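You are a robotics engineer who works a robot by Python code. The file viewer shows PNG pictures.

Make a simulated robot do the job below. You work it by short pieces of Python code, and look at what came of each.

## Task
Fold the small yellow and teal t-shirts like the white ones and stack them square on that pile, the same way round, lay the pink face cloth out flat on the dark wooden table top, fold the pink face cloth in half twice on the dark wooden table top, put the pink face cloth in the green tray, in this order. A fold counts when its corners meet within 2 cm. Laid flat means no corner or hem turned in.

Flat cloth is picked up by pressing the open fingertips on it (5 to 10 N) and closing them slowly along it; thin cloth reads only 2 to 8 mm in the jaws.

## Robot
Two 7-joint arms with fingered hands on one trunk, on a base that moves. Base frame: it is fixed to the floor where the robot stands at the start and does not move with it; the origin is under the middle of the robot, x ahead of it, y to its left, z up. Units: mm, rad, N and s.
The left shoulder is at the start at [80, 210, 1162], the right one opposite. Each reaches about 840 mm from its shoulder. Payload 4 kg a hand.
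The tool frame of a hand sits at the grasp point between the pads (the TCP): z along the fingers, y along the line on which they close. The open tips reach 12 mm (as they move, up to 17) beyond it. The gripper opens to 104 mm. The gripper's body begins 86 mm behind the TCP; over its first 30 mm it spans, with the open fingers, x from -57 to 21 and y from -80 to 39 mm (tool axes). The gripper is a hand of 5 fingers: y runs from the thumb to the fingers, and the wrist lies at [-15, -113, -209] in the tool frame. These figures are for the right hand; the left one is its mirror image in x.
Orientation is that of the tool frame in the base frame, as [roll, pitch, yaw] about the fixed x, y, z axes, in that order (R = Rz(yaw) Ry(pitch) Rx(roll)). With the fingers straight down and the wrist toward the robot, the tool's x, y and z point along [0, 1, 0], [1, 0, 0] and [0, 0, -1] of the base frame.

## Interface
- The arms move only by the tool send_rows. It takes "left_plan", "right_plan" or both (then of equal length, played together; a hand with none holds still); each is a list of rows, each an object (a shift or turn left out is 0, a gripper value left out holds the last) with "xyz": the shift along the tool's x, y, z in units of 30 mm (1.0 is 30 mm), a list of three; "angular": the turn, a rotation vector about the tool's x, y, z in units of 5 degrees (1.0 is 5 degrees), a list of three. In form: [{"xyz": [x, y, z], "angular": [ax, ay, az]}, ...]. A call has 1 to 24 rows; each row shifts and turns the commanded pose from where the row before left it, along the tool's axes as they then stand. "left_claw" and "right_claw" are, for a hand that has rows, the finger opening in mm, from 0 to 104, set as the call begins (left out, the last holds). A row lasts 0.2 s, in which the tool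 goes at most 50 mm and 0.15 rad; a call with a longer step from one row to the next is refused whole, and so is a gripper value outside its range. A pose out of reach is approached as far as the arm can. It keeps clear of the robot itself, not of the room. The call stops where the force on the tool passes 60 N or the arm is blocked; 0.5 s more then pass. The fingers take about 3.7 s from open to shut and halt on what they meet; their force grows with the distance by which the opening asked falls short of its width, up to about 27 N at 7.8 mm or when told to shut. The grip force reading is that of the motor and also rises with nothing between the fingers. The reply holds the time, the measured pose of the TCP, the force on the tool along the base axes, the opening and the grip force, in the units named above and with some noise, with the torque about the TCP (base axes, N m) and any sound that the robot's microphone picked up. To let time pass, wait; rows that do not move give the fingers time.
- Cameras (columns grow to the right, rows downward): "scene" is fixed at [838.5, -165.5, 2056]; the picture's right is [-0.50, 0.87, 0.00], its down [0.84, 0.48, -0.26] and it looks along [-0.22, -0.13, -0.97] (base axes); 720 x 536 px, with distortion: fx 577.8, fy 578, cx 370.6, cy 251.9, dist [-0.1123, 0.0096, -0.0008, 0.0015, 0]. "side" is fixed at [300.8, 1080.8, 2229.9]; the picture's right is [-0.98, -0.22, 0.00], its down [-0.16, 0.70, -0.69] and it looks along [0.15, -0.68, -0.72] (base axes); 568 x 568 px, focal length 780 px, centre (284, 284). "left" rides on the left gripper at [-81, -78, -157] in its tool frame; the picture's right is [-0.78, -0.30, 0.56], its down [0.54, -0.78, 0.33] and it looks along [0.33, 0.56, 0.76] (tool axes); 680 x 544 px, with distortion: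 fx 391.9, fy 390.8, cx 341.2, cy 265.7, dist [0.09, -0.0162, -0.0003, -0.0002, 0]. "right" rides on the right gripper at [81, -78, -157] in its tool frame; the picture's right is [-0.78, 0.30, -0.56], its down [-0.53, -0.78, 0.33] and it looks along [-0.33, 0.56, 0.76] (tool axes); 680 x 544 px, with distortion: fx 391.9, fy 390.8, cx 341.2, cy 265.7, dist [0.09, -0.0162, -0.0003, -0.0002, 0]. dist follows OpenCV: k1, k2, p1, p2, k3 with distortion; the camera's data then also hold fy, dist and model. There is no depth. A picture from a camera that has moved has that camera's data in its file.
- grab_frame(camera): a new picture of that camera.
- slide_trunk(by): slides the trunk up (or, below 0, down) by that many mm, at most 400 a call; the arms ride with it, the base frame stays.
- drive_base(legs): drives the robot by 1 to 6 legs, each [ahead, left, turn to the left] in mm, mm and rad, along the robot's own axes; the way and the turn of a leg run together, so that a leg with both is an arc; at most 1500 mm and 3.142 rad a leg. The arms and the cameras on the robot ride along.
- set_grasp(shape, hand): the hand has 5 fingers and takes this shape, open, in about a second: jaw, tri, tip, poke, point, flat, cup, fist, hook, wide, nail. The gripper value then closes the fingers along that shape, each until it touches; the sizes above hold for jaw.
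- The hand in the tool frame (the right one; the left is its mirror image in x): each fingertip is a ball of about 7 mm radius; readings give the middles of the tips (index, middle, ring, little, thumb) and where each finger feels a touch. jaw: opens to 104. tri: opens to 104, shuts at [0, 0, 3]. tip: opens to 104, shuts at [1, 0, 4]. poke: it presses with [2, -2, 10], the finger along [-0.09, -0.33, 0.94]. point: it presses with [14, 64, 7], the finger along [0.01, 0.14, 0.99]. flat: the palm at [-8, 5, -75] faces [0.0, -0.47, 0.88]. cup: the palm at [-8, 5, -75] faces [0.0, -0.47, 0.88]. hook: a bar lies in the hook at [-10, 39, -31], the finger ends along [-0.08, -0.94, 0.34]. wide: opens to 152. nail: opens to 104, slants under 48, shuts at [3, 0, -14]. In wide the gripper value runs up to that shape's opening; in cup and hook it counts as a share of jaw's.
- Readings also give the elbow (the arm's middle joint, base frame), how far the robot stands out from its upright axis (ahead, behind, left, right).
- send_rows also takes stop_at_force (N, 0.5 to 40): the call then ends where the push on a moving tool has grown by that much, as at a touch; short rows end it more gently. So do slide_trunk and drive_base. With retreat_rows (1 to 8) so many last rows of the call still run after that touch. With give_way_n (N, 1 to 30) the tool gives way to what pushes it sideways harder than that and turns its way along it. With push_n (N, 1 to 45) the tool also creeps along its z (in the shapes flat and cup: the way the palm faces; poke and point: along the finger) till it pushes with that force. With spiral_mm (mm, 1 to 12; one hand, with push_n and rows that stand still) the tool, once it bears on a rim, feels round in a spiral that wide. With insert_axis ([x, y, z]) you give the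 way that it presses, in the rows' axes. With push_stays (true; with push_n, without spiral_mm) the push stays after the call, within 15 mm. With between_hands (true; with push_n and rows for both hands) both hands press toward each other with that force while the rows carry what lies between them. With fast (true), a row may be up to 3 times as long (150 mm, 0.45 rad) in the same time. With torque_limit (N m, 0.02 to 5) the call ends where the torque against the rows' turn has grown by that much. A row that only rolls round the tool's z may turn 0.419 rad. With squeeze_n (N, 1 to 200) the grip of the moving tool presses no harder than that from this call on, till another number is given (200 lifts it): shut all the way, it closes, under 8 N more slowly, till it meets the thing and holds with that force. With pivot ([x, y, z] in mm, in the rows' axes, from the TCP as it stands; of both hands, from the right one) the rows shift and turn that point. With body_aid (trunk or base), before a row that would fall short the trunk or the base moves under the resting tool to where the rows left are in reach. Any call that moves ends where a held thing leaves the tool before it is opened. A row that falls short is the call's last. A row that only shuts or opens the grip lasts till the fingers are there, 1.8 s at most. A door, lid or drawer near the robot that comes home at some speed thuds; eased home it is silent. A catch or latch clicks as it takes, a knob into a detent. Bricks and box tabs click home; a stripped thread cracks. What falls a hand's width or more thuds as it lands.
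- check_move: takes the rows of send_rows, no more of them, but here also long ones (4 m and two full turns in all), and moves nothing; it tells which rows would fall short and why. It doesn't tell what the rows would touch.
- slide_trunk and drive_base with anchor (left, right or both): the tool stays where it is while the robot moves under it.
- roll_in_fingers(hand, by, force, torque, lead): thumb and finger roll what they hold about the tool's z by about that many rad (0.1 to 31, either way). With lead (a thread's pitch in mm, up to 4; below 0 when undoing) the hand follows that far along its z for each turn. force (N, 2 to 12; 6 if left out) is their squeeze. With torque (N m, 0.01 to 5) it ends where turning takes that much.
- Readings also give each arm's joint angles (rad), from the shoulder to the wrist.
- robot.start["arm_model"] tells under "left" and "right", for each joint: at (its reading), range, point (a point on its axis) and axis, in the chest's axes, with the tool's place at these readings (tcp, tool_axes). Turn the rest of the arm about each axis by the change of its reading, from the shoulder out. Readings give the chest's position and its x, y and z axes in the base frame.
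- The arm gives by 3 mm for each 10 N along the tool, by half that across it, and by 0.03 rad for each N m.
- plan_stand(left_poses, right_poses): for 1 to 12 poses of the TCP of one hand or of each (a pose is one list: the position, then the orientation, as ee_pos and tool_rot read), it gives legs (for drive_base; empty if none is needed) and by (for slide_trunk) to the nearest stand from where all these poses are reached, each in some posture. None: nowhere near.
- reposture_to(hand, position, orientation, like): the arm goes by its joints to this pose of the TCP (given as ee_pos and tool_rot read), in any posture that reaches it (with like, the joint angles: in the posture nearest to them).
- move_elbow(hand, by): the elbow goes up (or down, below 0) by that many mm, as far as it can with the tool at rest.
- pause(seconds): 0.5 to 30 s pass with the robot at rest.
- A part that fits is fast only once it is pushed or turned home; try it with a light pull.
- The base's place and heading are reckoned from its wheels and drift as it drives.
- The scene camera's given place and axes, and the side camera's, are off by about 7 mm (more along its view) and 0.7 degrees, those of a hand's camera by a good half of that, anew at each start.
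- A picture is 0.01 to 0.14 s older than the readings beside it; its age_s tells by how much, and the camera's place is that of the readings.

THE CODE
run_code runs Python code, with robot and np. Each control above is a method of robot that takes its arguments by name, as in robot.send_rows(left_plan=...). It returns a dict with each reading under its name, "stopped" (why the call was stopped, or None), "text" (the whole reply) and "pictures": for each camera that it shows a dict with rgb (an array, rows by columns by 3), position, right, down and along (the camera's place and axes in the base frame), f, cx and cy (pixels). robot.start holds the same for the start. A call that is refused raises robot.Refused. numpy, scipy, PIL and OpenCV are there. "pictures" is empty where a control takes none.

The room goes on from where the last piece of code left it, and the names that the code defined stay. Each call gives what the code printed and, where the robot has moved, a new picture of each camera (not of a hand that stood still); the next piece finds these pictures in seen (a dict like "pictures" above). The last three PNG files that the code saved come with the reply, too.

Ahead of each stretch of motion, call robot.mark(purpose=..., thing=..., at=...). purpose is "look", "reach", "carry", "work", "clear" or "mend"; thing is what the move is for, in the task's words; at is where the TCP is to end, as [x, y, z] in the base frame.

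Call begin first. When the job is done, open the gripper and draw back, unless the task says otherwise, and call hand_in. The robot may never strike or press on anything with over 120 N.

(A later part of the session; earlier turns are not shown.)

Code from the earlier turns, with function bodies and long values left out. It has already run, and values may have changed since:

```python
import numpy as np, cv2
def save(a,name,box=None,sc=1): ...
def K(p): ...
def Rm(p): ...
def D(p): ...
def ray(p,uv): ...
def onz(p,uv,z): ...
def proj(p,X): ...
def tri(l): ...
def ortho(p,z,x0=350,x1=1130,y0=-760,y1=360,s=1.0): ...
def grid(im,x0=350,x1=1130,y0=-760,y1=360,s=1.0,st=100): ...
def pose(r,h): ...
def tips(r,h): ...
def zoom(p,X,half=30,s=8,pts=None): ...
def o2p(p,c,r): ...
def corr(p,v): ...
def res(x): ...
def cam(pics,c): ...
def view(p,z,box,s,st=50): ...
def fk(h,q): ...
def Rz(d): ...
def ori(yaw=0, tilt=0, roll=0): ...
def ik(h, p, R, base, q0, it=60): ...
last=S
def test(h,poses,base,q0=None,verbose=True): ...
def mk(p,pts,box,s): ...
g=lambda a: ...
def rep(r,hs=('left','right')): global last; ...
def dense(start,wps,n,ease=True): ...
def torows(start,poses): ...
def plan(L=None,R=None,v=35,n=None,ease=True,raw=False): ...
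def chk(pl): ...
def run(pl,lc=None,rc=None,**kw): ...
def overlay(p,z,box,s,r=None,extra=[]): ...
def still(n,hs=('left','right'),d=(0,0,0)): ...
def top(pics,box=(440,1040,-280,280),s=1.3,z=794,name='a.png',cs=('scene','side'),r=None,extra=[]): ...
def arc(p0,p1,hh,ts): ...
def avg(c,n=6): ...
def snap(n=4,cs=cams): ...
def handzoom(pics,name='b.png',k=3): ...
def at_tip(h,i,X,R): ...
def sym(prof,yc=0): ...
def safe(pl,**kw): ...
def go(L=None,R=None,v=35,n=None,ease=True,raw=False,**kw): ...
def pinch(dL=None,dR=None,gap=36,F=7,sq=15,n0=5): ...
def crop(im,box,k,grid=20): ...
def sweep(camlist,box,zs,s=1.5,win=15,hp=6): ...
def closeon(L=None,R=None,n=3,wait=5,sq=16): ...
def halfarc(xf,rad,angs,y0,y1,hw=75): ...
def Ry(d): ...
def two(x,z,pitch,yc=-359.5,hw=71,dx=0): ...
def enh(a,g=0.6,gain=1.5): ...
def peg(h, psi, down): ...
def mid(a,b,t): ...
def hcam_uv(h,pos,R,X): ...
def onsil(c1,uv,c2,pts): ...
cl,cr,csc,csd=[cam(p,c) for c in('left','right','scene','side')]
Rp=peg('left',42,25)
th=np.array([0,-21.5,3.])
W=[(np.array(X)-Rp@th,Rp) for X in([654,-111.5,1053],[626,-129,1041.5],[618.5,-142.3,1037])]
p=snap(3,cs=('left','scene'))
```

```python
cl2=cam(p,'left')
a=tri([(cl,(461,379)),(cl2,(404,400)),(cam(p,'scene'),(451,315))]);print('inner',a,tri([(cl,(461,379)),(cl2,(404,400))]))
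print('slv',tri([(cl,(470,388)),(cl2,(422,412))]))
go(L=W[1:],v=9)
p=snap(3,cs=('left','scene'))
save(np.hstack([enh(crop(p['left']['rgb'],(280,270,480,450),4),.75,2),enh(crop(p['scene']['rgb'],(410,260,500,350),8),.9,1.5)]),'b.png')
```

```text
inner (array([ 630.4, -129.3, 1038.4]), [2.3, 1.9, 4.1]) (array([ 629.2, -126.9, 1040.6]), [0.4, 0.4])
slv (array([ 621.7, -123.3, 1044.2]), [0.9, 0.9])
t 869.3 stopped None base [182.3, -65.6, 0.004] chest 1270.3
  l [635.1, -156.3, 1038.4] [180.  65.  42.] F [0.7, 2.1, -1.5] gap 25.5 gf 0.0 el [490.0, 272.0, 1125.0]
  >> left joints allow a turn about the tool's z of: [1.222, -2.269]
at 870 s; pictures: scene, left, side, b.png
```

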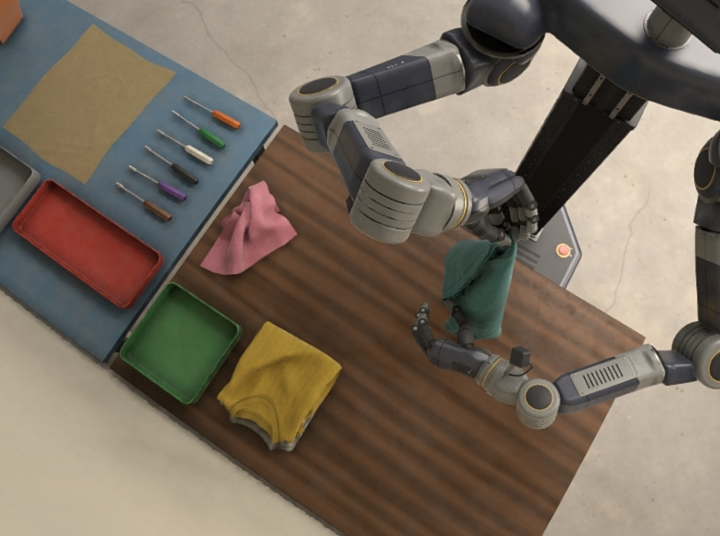

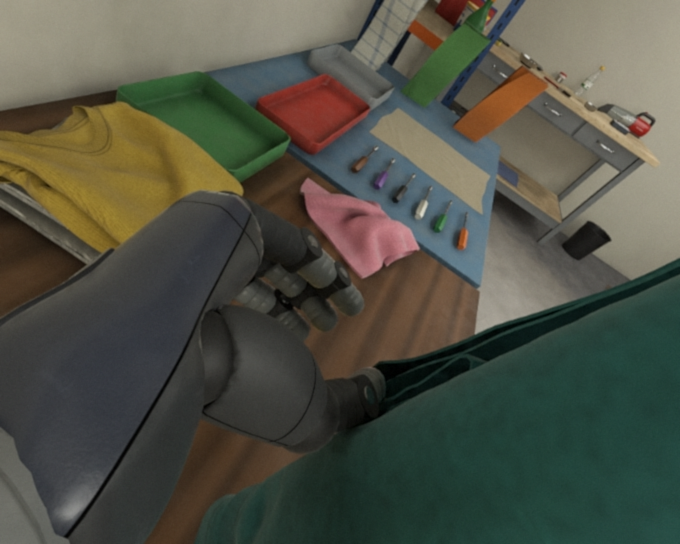

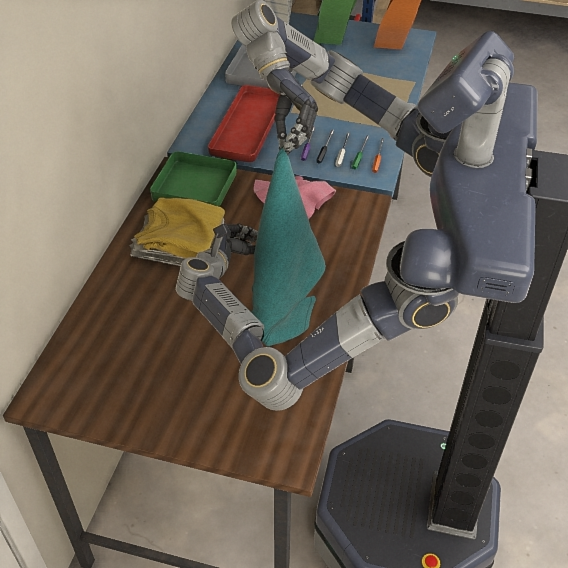

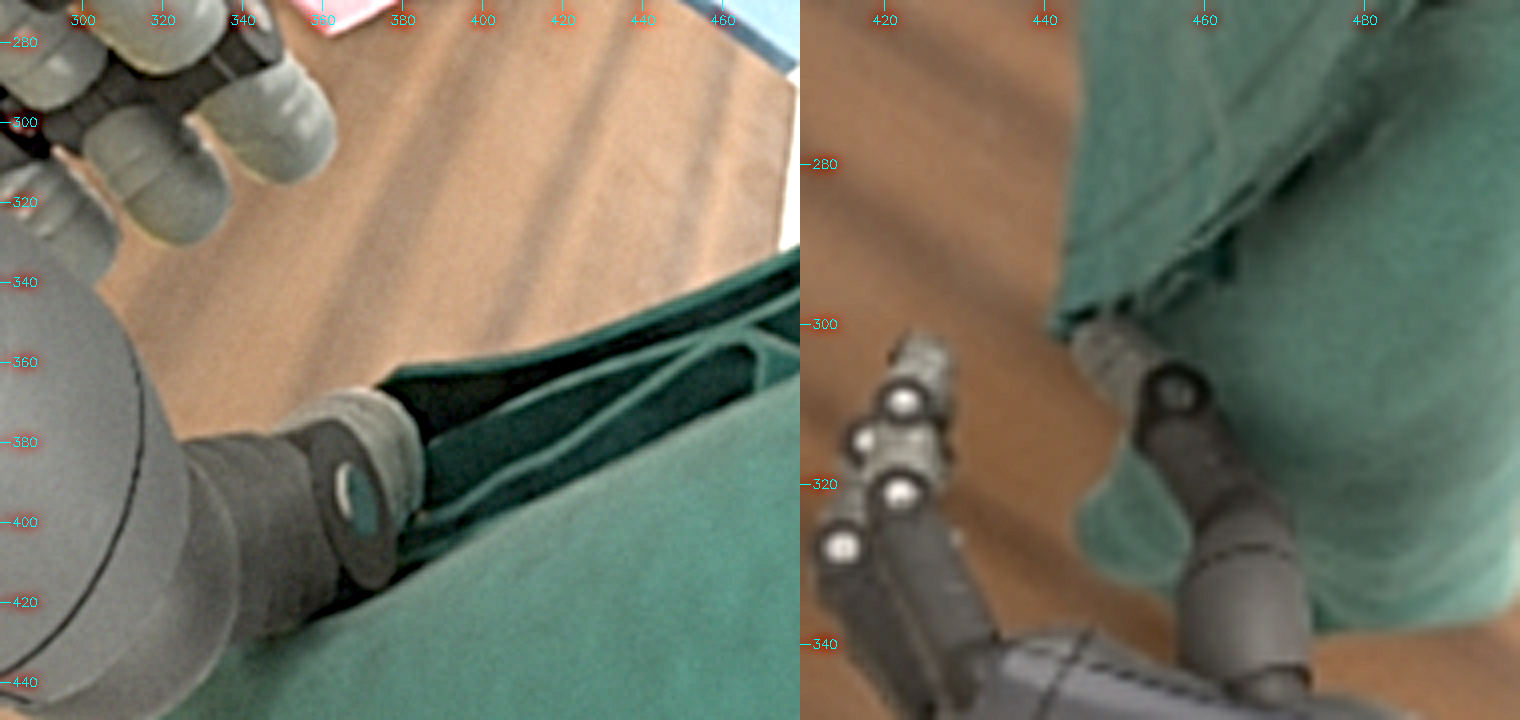

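```python
robot.mark(purpose='mend',thing='teal t-shirt',at=[572,-130,1110])
Rp2=peg('left',40,50)
pl=plan(R=[([560,-95,1325],ori(172,-4,-38)),([560,-30,1300],ori(160,0,-30)),([564,-30,1245],ori(155,2,-24)),([568,-80,1175],ori(152,2,-20)),([572,-130,1110],ori(150,2,-16))],
        L=[([700,-115,1068],Rp),([735,-85,1050],mid(Rp,Rp2,.3)),([740,-80,1000],mid(Rp,Rp2,.6)),([735,-85,945],Rp2),([725,-90,900],Rp2)],v=22)
safe(pl)
p=snap(4)
save(enh(p['left']['rgb'],.8,1.7),'b.png',sc=1.5)
save(np.hstack([enh(crop(p['scene']['rgb'],(400,240,560,400),5),.9,1.5),enh(crop(p['side']['rgb'],(190,220,330,380),5),.9,1.5)]),'a.png')
```

```text
t 873.2 stopped None base [182.3, -65.6, 0.004] chest 1271.4
  l [736.1, -82.3, 1042.2] [179.  56.  41.] F [0.1, -0.1, -0.9] gap 25.5 gf 0.1 el [522.0, 251.0, 1167.0]
  r [562.1, -30.0, 1263.3] [ 178.   26. -114.] F [-0.8, 1.2, 0.4] gap 0.0 gf 20.5 el [532.0, -400.0, 1327.0]
  >> left joints allow a turn about the tool's z of: [0.524, -1.92] | right joints allow a turn about the tool's z of: [0.873, -0.873]
t 877.0 stopped None base [182.3, -65.6, 0.004] chest 1270.7
  l [723.7, -90.4, 899.6] [180.  40.  40.] F [1.3, -0.8, 0.3] gap 25.5 gf 0.1 el [507.0, 239.0, 1127.0]
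  r [571.7, -130.4, 1110.0] [ 178.   16. -120.] F [0.0, 1.7, 0.6] gap 0.0 gf 20.0 el [490.0, -474.0, 1253.0]
  >> left joints allow a turn about the tool's z of: [0.349, -2.094] | right joints allow a turn about the tool's z of: [1.396, -1.745]
at 877 s; pictures: scene, right, left, side, b.png, a.png
```

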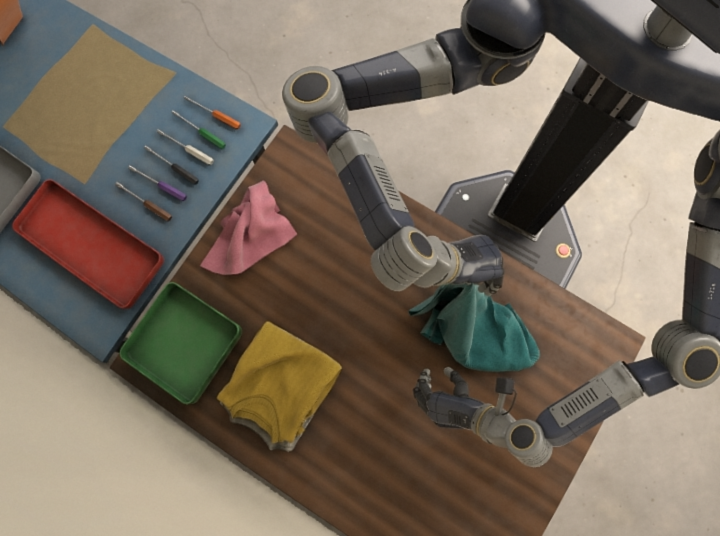

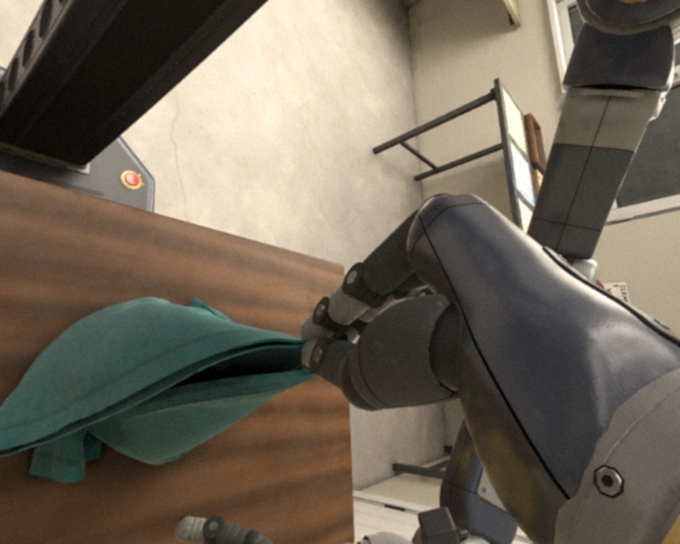

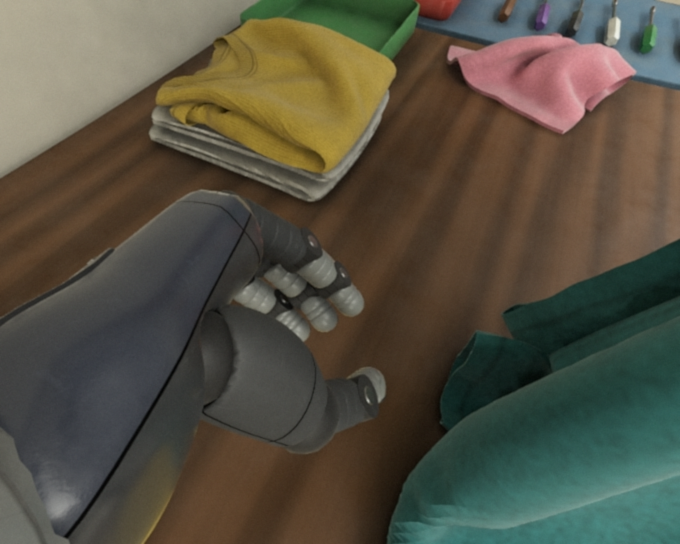

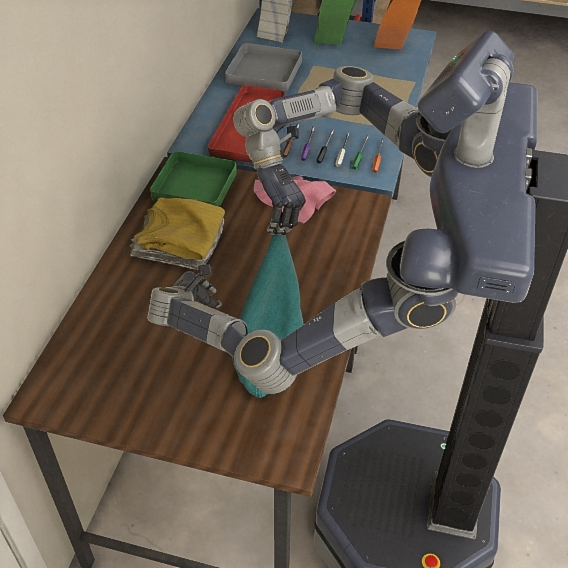

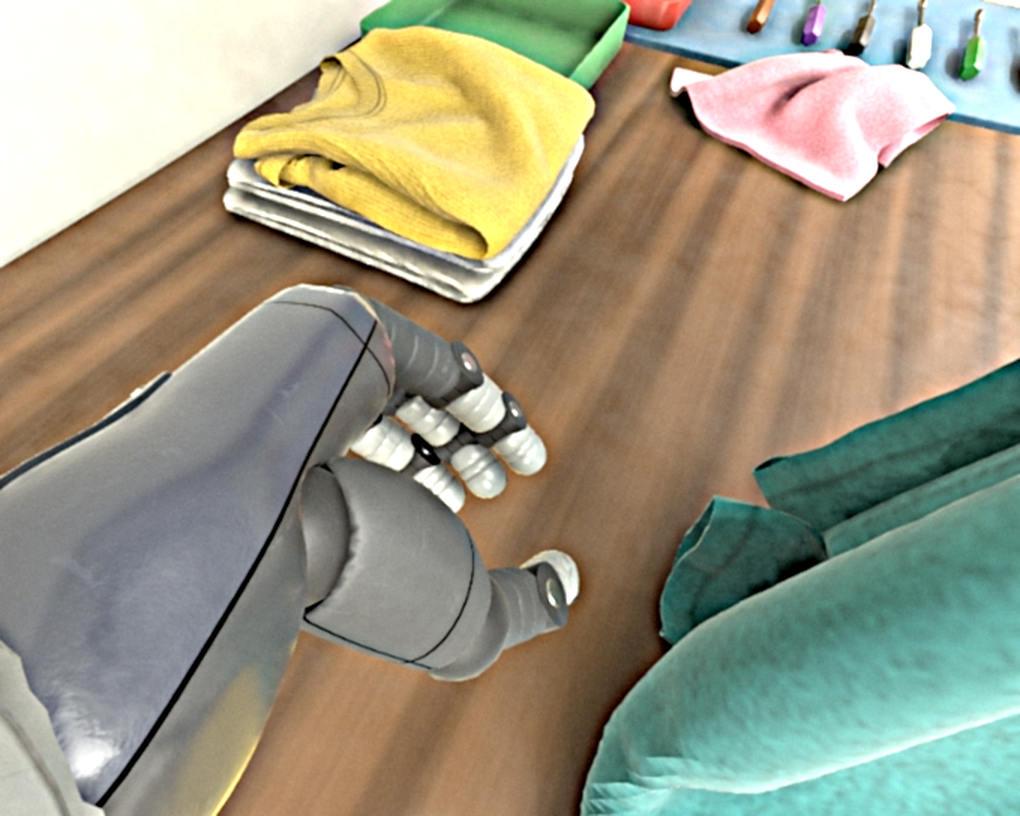

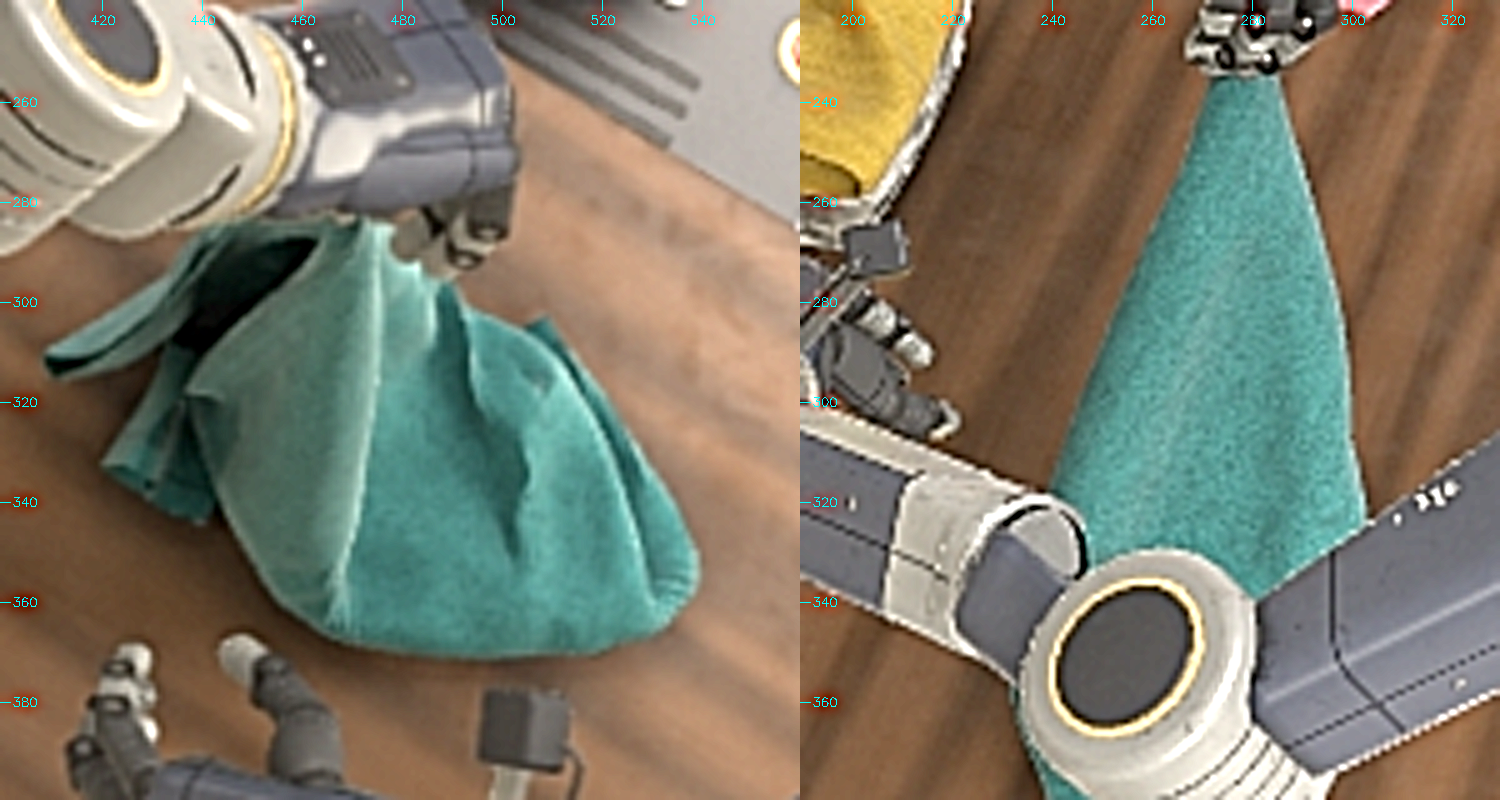

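```python
cl,cr,csc,csd=[cam(p,c) for c in('left','right','scene','side')]
print('A',tri([(cl,(503,313)),(csc,(410,315))]))
print('slv',tri([(cl,(476,332)),(csc,(420,333))]))
for uv in[(540,301),(580,283),(650,254)]: print('hem',onsil(cl,uv,csc,[(410,315),(422,313),(432,306),(438,295),(445,286)]))
print('seam',onsil(cl,(514,337),csc,[(409,311),(420,304),(430,297),(440,286)]))
for psi,dn in[(-10,60),(0,55),(-10,70),(10,55)]:
    R_=peg('left',psi,dn); T=np.array([630,-200,830.])
    print(psi,dn,robot.check_move(**plan(L=[(T-R_[:,2]*60,R_),(T,R_)],n=14))['text'][:120].replace('\n',' | '))
```

```text
A (array([ 635.4, -198.9,  820.5]), [0.0, 0.0])
slv (array([ 658.4, -161.2,  839.9]), [3.0, 3.0])
hem ((array([ 629.3, -180.7,  868.9]), [0.1, 0.1]), array([420., 313.]))
hem ((array([ 623.7, -173.5,  902.1]), [0.0, 0.0]), array([426., 310.]))
hem ((array([ 614.5, -167.3,  939.3]), [0.1, 0.1]), array([433., 305.]))
seam ((array([ 616.3, -201.9,  791.9]), [0.3, 0.3]), array([412., 309.]))
-10 60 left hand would fall short: row 7, 8, 9, 10 (row 7: joint 4 at its end (1 is at the shoulder); short by 14.0 mm and 0.10
0 55 left hand would fall short: row 7, 8, 9, 10 (row 7: joint 4 at its end (1 is at the shoulder); short by 7.0 mm and 0.052
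-10 70 every row is in reach | left fingertips at the last pose, as now bent (base frame): [[620.0, -218.0, 829.0], [636.0, -221.
10 55 every row is in reach | left fingertips at the last pose, as now bent (base frame): [[626.0, -220.0, 830.0], [641.0, -218.
at 877 s; pictures: scene, side
```

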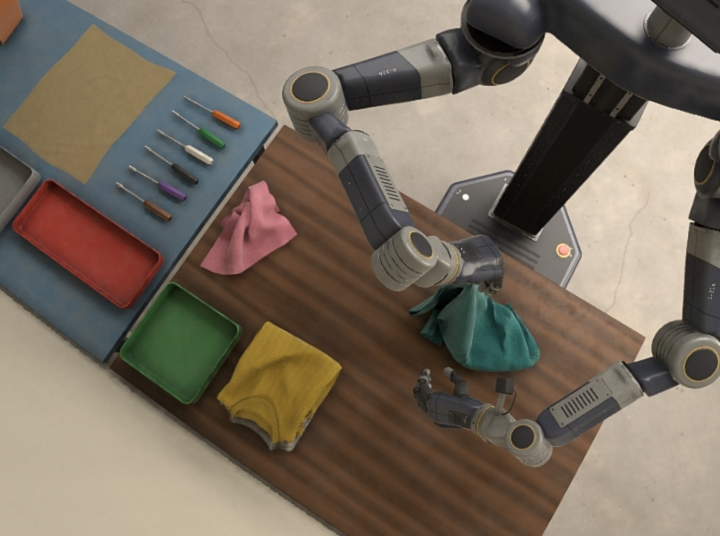

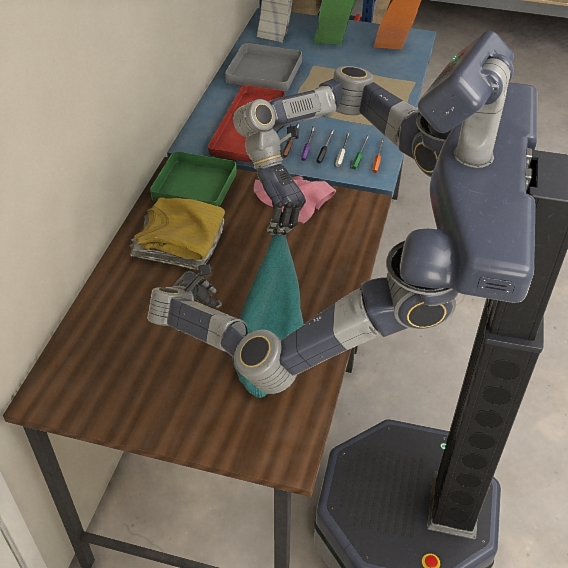

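```python
robot.mark(purpose='reach',thing='teal t-shirt',at=[621,-197,826])
R_=peg('left',10,57); T=np.array([621,-197,826.])
go(L=[([715,-150,895],mid(Rp2,R_,.6)),([680,-195,865],R_),([650,-199,842],R_),(T,R_)],v=20,lc=29)
p=snap(3,cs=('left','scene'))
save(np.hstack([enh(crop(p['left']['rgb'],(280,250,500,450),4),.75,2),enh(crop(p['scene']['rgb'],(370,270,470,370),8),.9,1.5)]),'b.png')
```

```text
Traceback (most recent call last):
  File "code284", line 3, in <module>
    go(L=[([715,-150,895],mid(Rp2,R_,.6)),([680,-195,865],R_),([650,-199,842],R_),(T,R_)],v=20,lc=29)
    ~~^^^^^^^^^^^^^^^^^^^^^^^^^^^^^^^^^^^^^^^^^^^^^^^^^^^^^^^^^^^^^^^^^^^^^^^^^^^^^^^^^^^^^^^^^^^^^^^
  File "code78", line 9, in go
    def go(L=None,R=None,v=35,n=None,ease=True,raw=False,**kw): return safe(plan(L,R,v,n,ease,raw),**kw)
                                                                       ~~~~^^^^^^^^^^^^^^^^^^^^^^^^^^^^^
  File "code78", line 5, in safe
    if 'every row' not in c['text']: raise RuntimeError(c['text'][:500])
                                     ^^^^^^^^^^^^^^^^^^^^^^^^^^^^^^^^^^^
RuntimeError: left hand would fall short: row 11 (row 11: joint 4 at its end (1 is at the shoulder); short by 18.0 mm and 0.052 rad; another posture of the arm reaches the last pose; with body_aid the robot looks for a place from which the rows are in reach)
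left fingertips at the last pose, as now bent (base frame): [[618.0, -217.0, 826.0], [632.0, -215.0, 818.0], [647.0, -213.0, 811.0], [667.0, -212.0, 813.0], [616.0, -176.0, 824.0]]
at 877 s; pictures: scene, side
```

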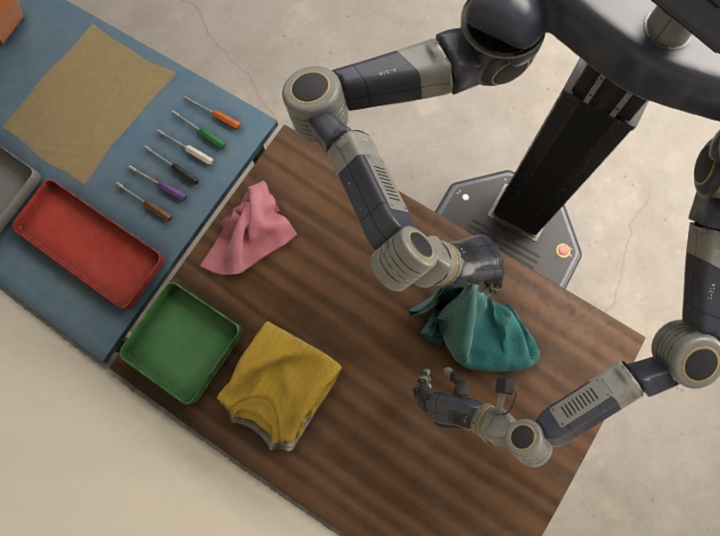

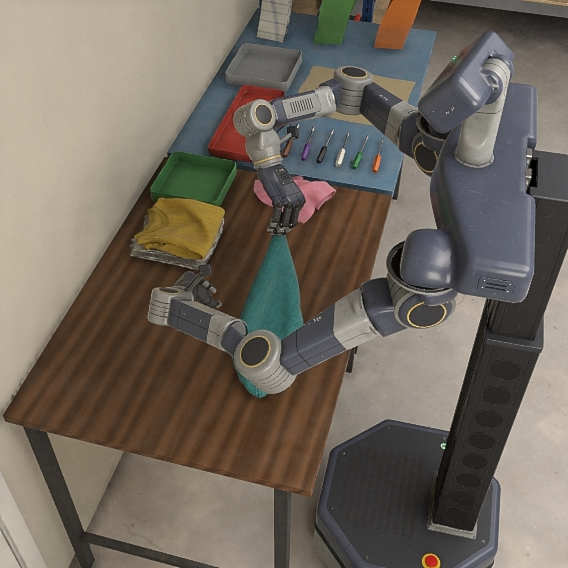

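```python
R_=peg('left',12,63); T=np.array([621,-197,826.])
go(L=[([705,-145,900],peg('left',28,62)),([668,-190,880],peg('left',16,66)),([645,-199,846],R_),(T,R_)],v=20,lc=29)
p=snap(3,cs=('left','scene'))
save(np.hstack([enh(crop(p['left']['rgb'],(280,250,500,450),4),.75,2),enh(crop(p['scene']['rgb'],(370,270,470,370),8),.9,1.5)]),'b.png')
```

```text
t 880.6 stopped None base [182.3, -65.6, 0.004] chest 1270.6
  l [620.8, -196.7, 826.7] [-180.   27.   12.] F [1.3, -1.0, 0.0] gap 27.0 gf 0.0 el [517.0, 152.0, 1112.0]
  >> left joints allow a turn about the tool's z of: [0.349, -0.873]
at 881 s; pictures: scene, left, side, b.png
```

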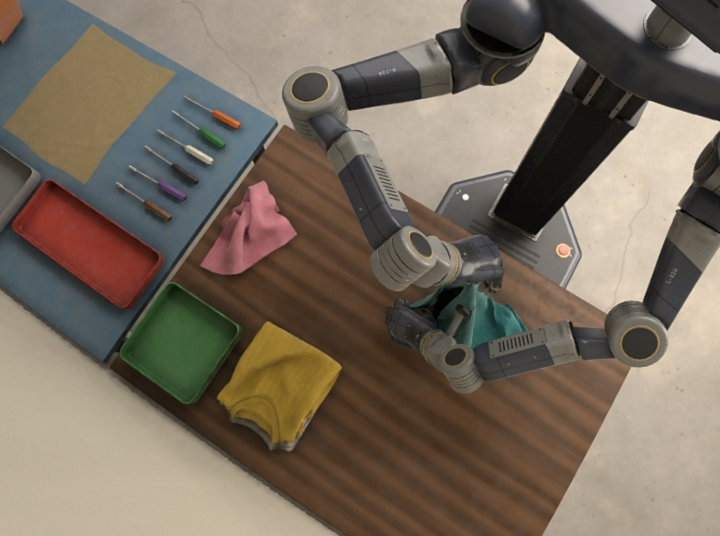

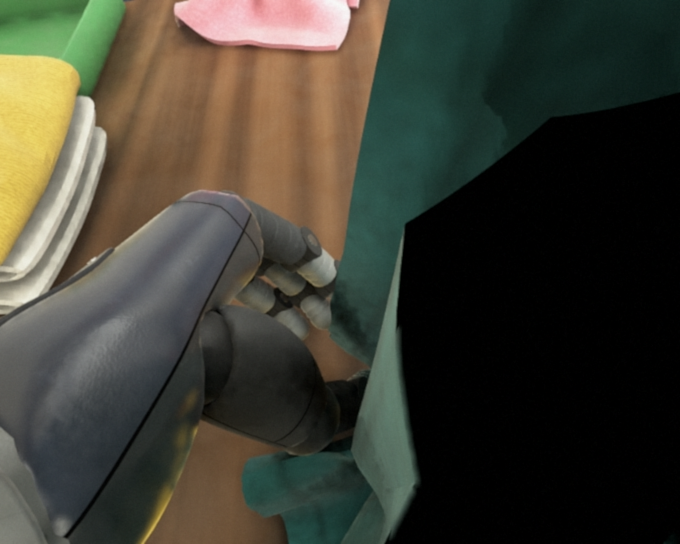

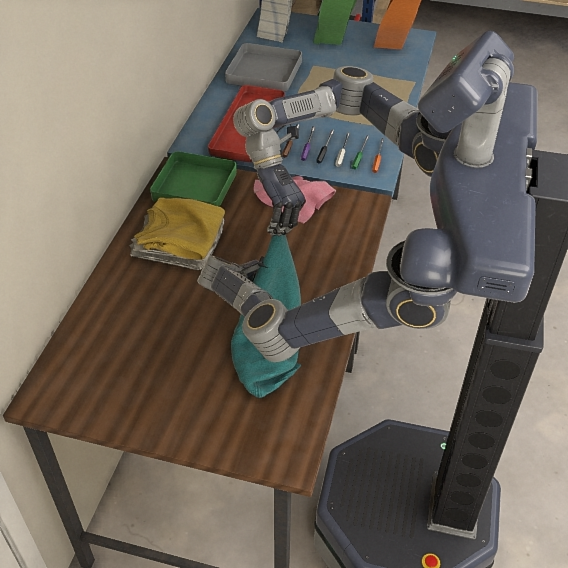

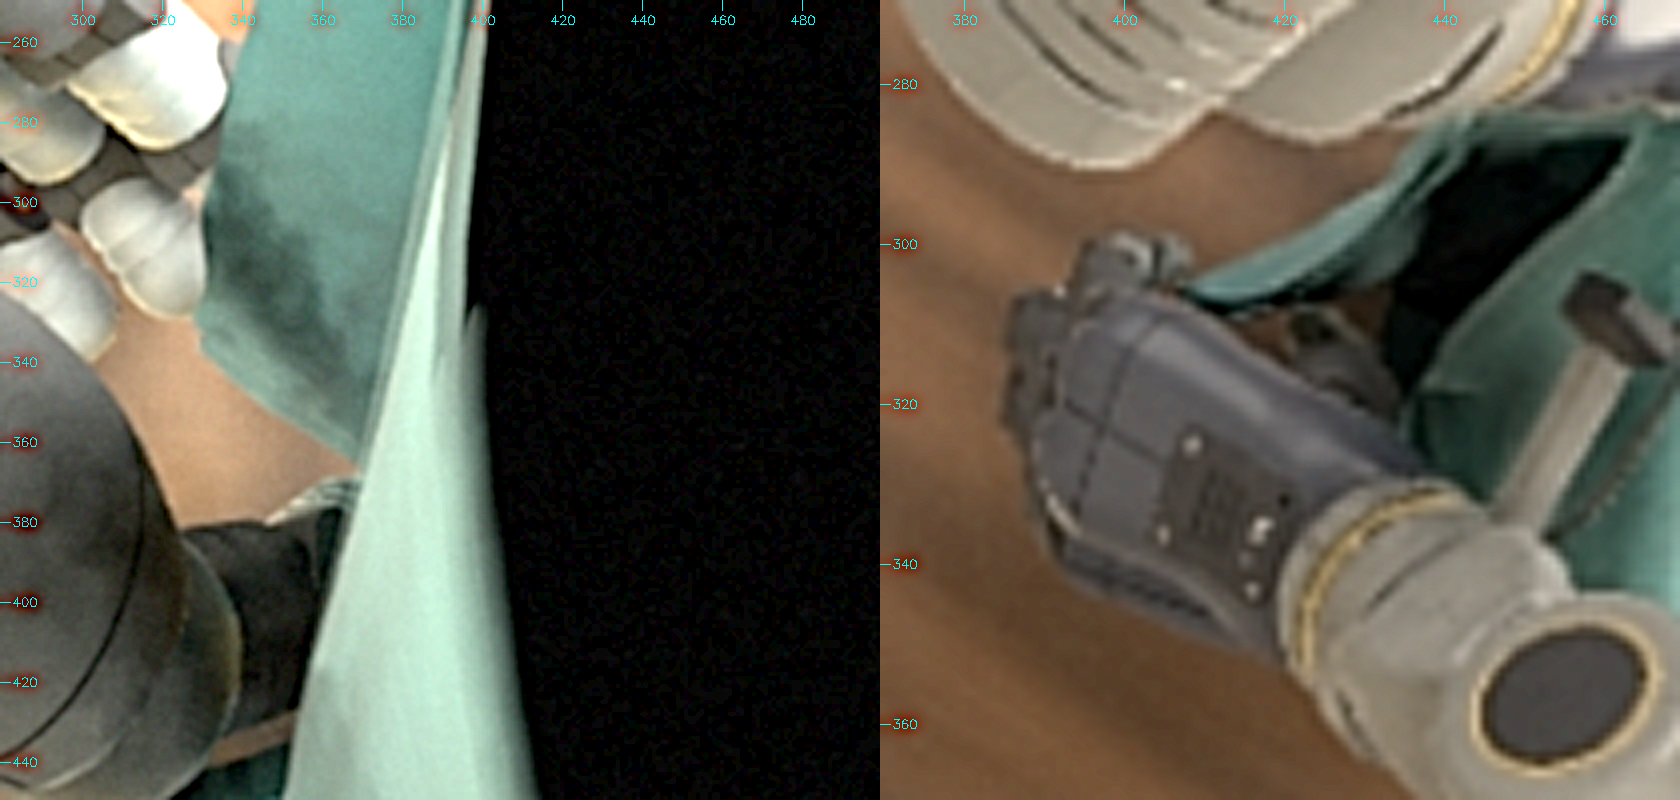

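```python
r=closeon(L=(-5,-4,1),n=3,wait=5,sq=20)
p=snap(3,cs=('left','scene'))
save(np.hstack([enh(crop(p['left']['rgb'],(280,250,500,450),4),.75,2),enh(crop(p['scene']['rgb'],(370,270,470,370),8),.9,1.5)]),'b.png')
```

```text
t 882.7 stopped None base [182.3, -65.6, 0.004] chest 1270.5
  l [615.7, -200.6, 827.5] [-180.   27.   12.] F [0.6, 1.2, -1.2] gap 0.0 gf 20.2 el [517.0, 153.0, 1111.0]
  >> left_mean force: [0.93, 1.43, -1.3] | right_mean force: [1.04, 1.32, 1.52] | left joints allow a turn about the tool's z of: [0.349, -0.873]
left tips y [5.4, 1.6, -0.5, 0.2, -6.5]
at 883 s; pictures: scene, left, side, b.png
```

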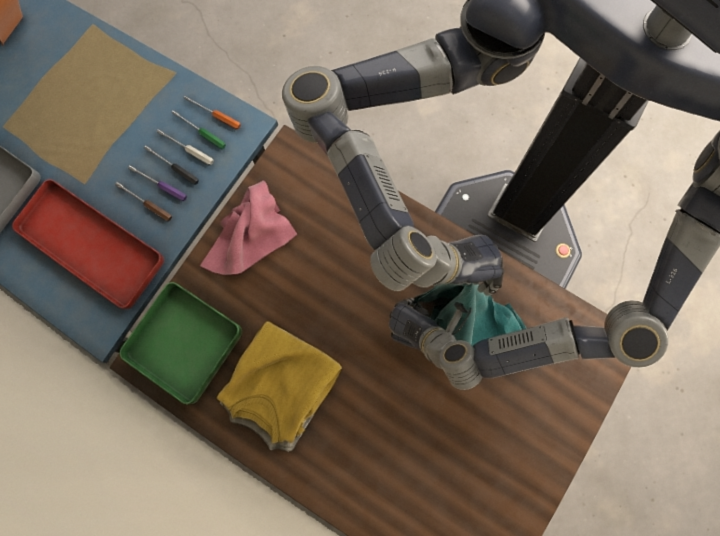

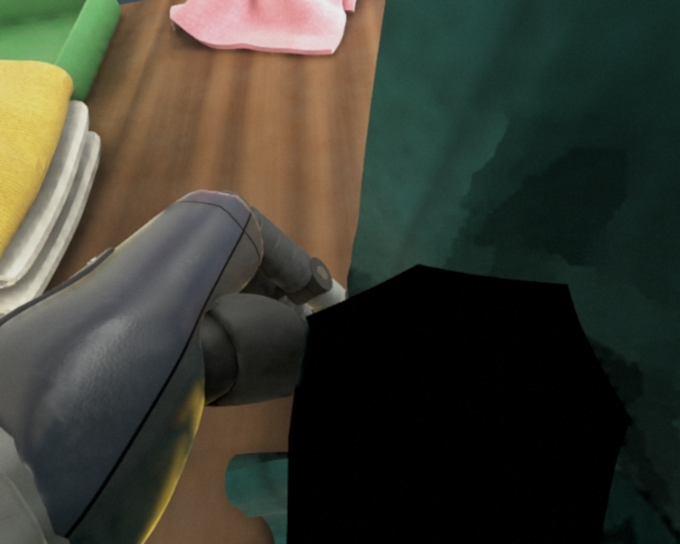

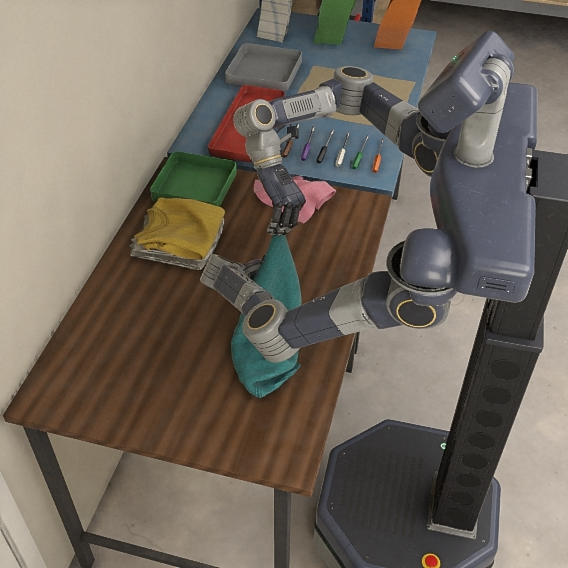

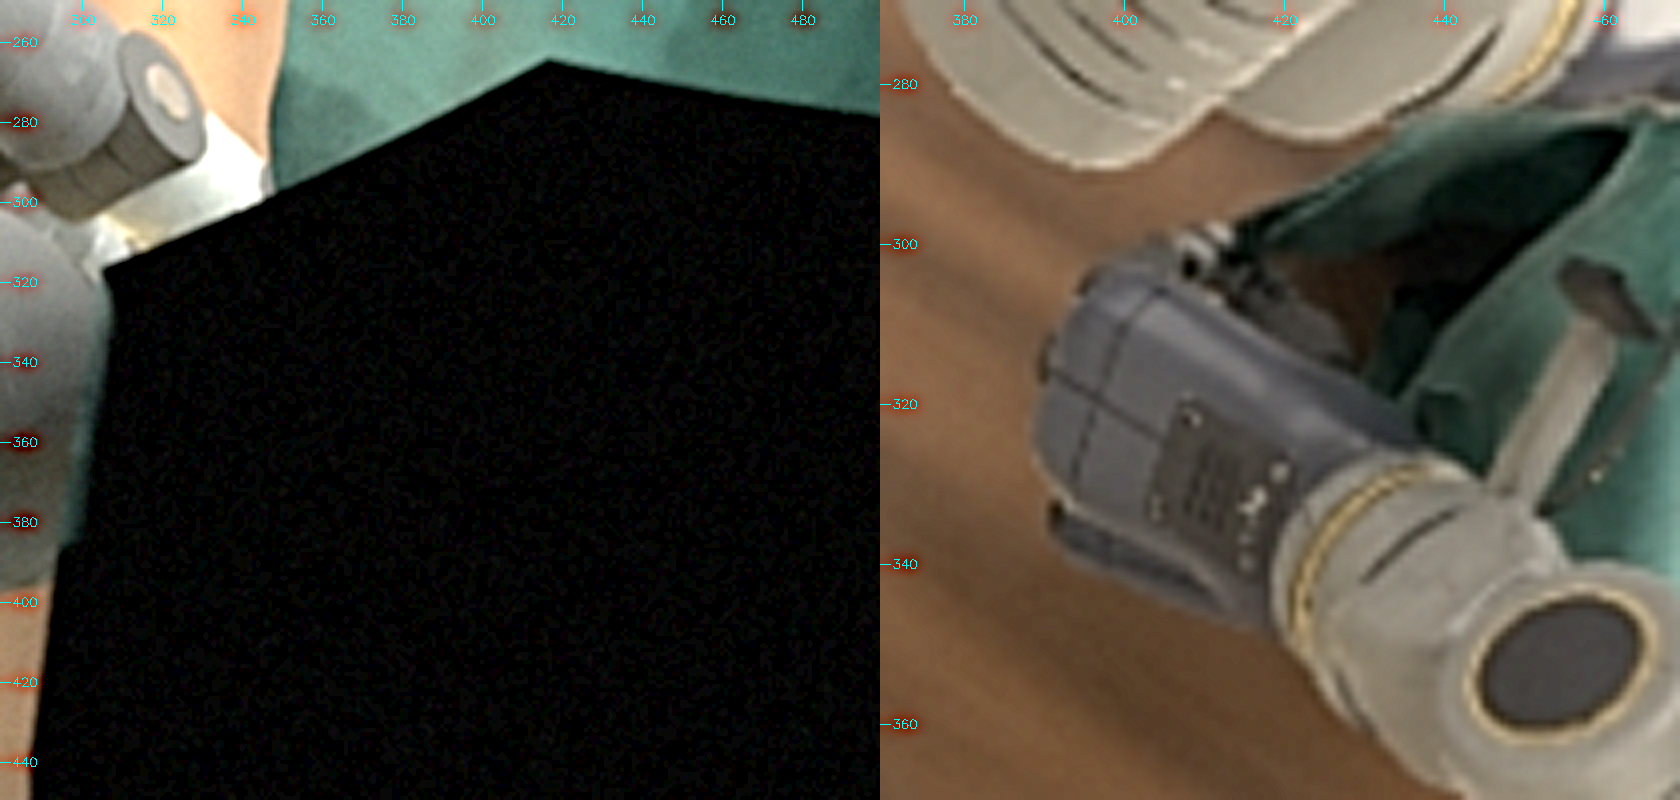

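```python
robot.mark(purpose='work',thing='teal t-shirt',at=[578,135,1285])
RLa=pose(last,'left')[1]; RLh=ori(-25,25,-15)
pl=plan(L=[([665,-155,905],peg('left',25,66)),([700,-60,1010],mid(peg('left',25,66),RLh,.3)),([660,55,1130],mid(peg('left',25,66),RLh,.65)),([600,115,1225],mid(peg('left',25,66),RLh,.9)),([578,133,1285],RLh)],
        R=[([573,-135,1165],ori(153,2,-20)),([575,-140,1230],ori(158,0,-26)),([575,-145,1275],ori(162,0,-32)),([575,-148,1285],ori(165,0,-35)),([575,-148,1285],ori(165,0,-35))],v=26)
safe(pl)
print([t[1] for t in last['left_fingertips']],[t[1] for t in last['right_fingertips']])
p=snap(4)
save(np.hstack([enh(p['left']['rgb'],.9,1.5),enh(p['right']['rgb'],.9,1.3)]),'b.png')
save(np.hstack([enh(crop(p['scene']['rgb'],(400,210,680,410),3.5),.9,1.5),enh(crop(p['side']['rgb'],(180,130,340,410),2.5),.9,1.5)]),'a.png')
```

```text
t 887.3 stopped None base [182.3, -65.6, 0.004] chest 1270.3
  l [690.7, -9.2, 1059.2] [169.  18.  40.] F [-0.3, 0.2, -1.8] gap 0.0 gf 19.5 el [446.0, 375.0, 1229.0]
  r [573.9, -137.4, 1207.3] [ 179.   24. -114.] F [-0.1, -0.3, -0.2] gap 0.0 gf 19.6 el [488.0, -477.0, 1289.0]
  >> left joints allow a turn about the tool's z of: [2.443, -0.524] | right joints allow a turn about the tool's z of: [1.396, -1.047]
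t 891.3 stopped None base [182.3, -65.6, 0.004] chest 1271.2
  l [578.2, 134.4, 1284.4] [154.  14.  58.] F [-0.2, -0.8, -3.3] gap 0.0 gf 19.6 el [216.0, 437.0, 1293.0]
  r [574.5, -147.3, 1285.4] [-180.   35. -105.] F [-2.6, 3.0, -0.4] gap 0.0 gf 19.9 el [490.0, -472.0, 1301.0]
  >> left joints allow a turn about the tool's z of: [2.094, -0.175] | right joints allow a turn about the tool's z of: [1.745, -0.349]
[7.3, -0.1, -1.5, 0.2, -6.3] [0.9, 1.1, -0.2, 2.3, -8.6]
at 892 s; pictures: scene, right, left, side, b.png, a.png
```

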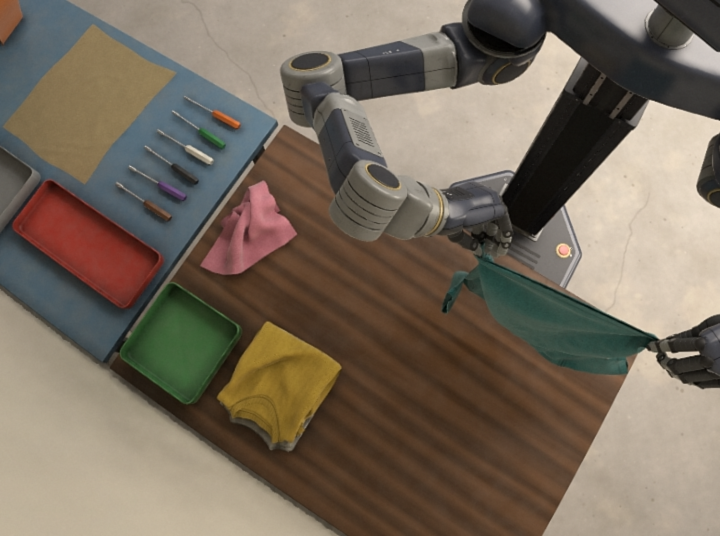

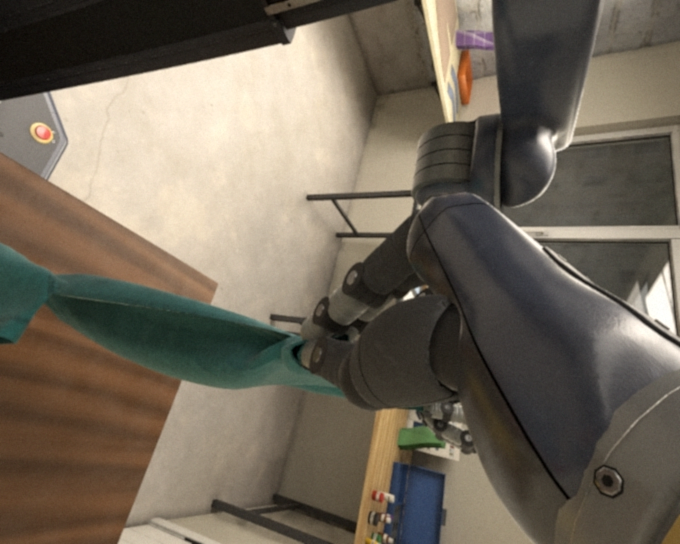

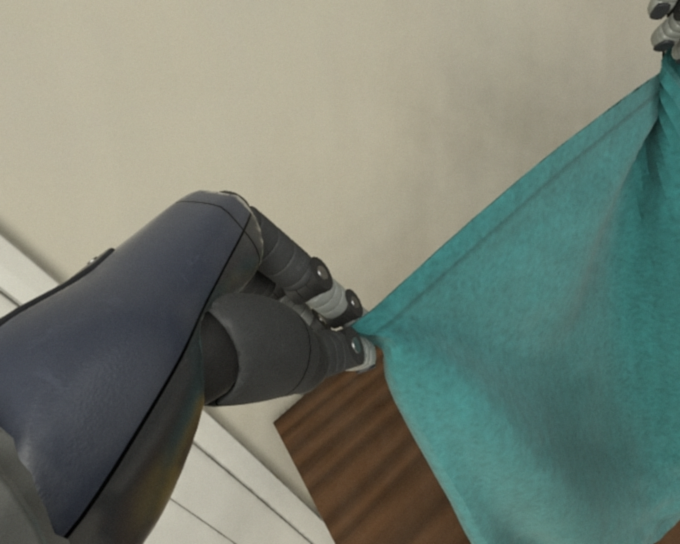

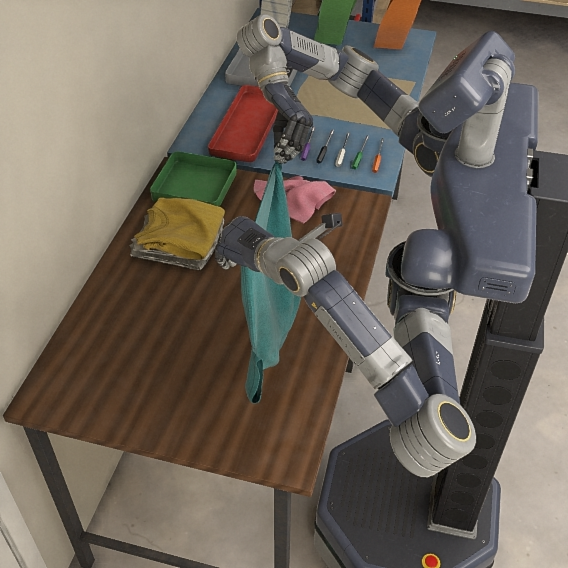

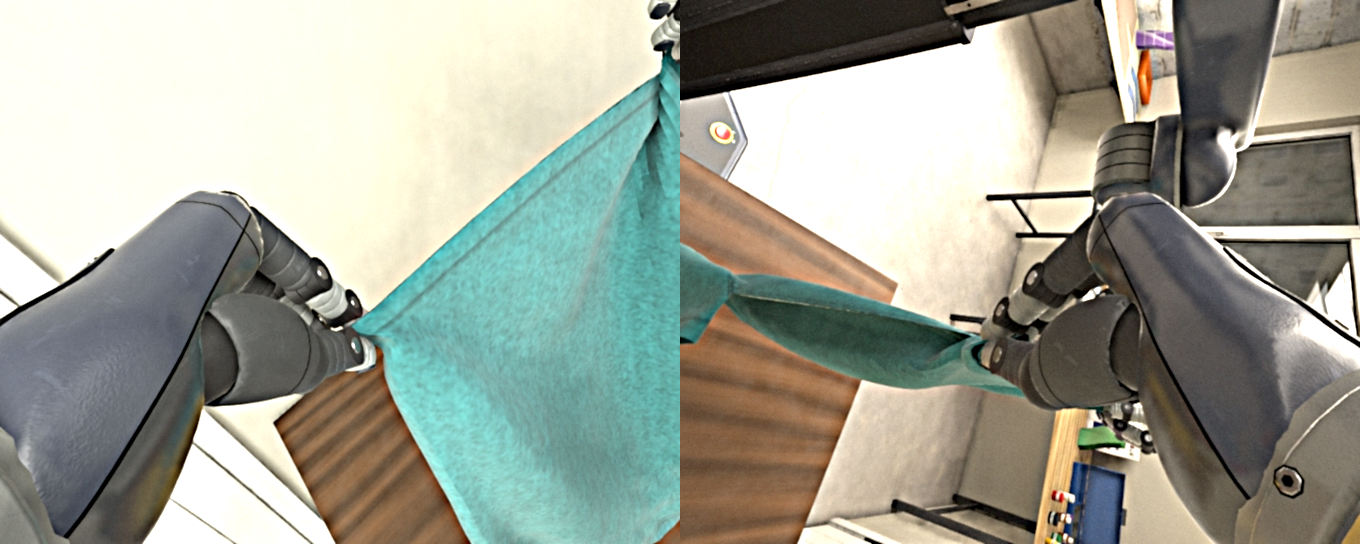

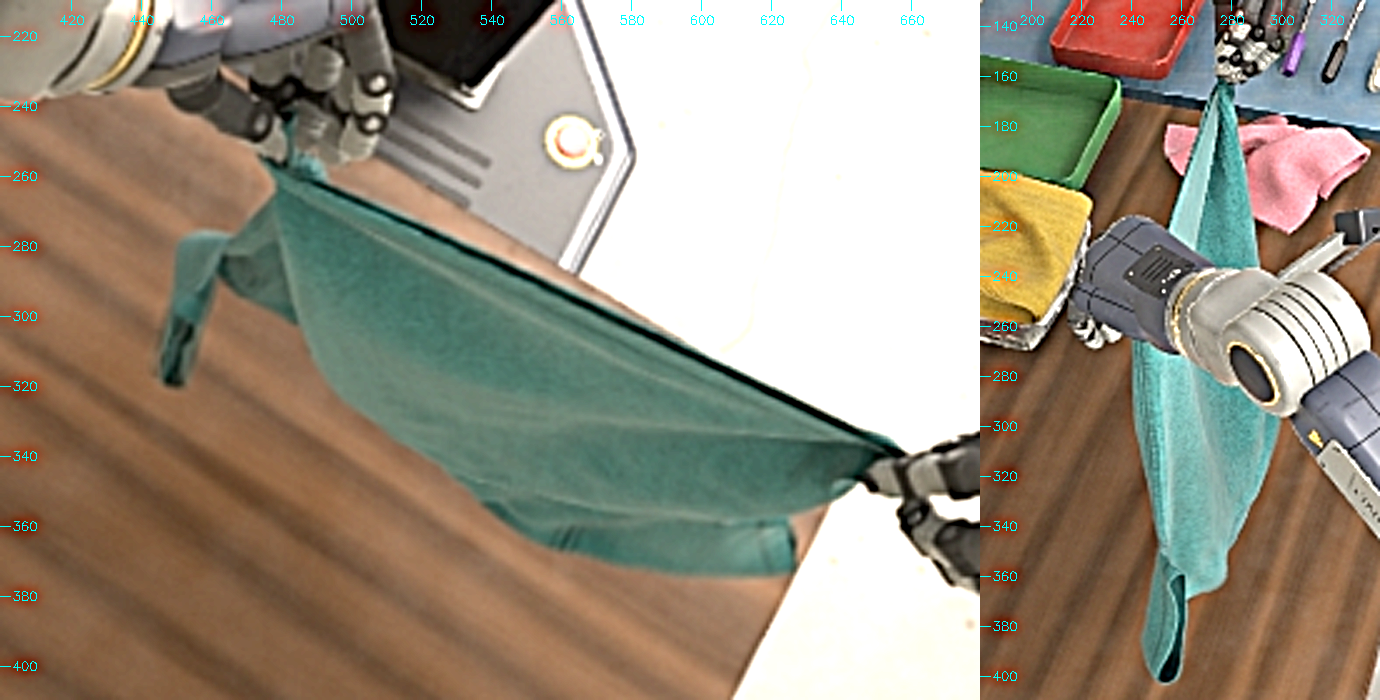

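```python
pl=plan(L=[([572,133,1285],RLh),([565,133,1285],RLh)],R=[([570,-142,1285],ori(120,10,-18)),([565,-138,1285],ori(70,24,0))],v=26)
safe(pl)
rep(robot.pause(seconds=0.8))
print([t[1] for t in last['left_fingertips']],[t[1] for t in last['right_fingertips']])
p=snap(4)
save(np.hstack([enh(p['left']['rgb'],.9,1.5),enh(p['right']['rgb'],.9,1.3)]),'b.png')
save(np.hstack([enh(crop(p['scene']['rgb'],(400,210,680,410),3.5),.9,1.5),enh(crop(p['side']['rgb'],(180,130,340,410),2.5),.9,1.5)]),'a.png')
```

```text
t 895.7 stopped None base [182.3, -65.6, 0.004] chest 1270.9
  l [564.5, 133.4, 1285.5] [154.  13.  58.] F [1.0, -1.1, -1.3] gap 0.0 gf 20.2 el [225.0, 439.0, 1263.0]
  r [564.1, -138.4, 1284.3] [156.  -0. 160.] F [0.5, 0.6, 1.0] gap 0.0 gf 19.5 el [365.0, -558.0, 1316.0]
  >> left joints allow a turn about the tool's z of: [2.094, -0.349] | right joints allow a turn about the tool's z of: [0.0, -1.92]
t 896.6 stopped None base [182.3, -65.6, 0.004] chest 1270.9
  l [564.8, 133.3, 1285.4] [154.  13.  58.] F [0.7, -0.4, -2.1] gap 0.0 gf 19.8 el [225.0, 439.0, 1263.0]
  r [564.4, -138.4, 1284.4] [156.   0. 160.] F [0.2, 0.5, 0.4] gap 0.0 gf 19.9 el [365.0, -558.0, 1316.0]
  >> left_mean force: [0.78, -1.1, -2.02] | right_mean force: [0.41, 0.64, 0.19]
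[7.3, -0.1, -1.5, 0.2, -6.3] [-0.1, 2.1, -0.2, 2.3, -8.0]
at 897 s; pictures: scene, right, left, side, b.png, a.png
```

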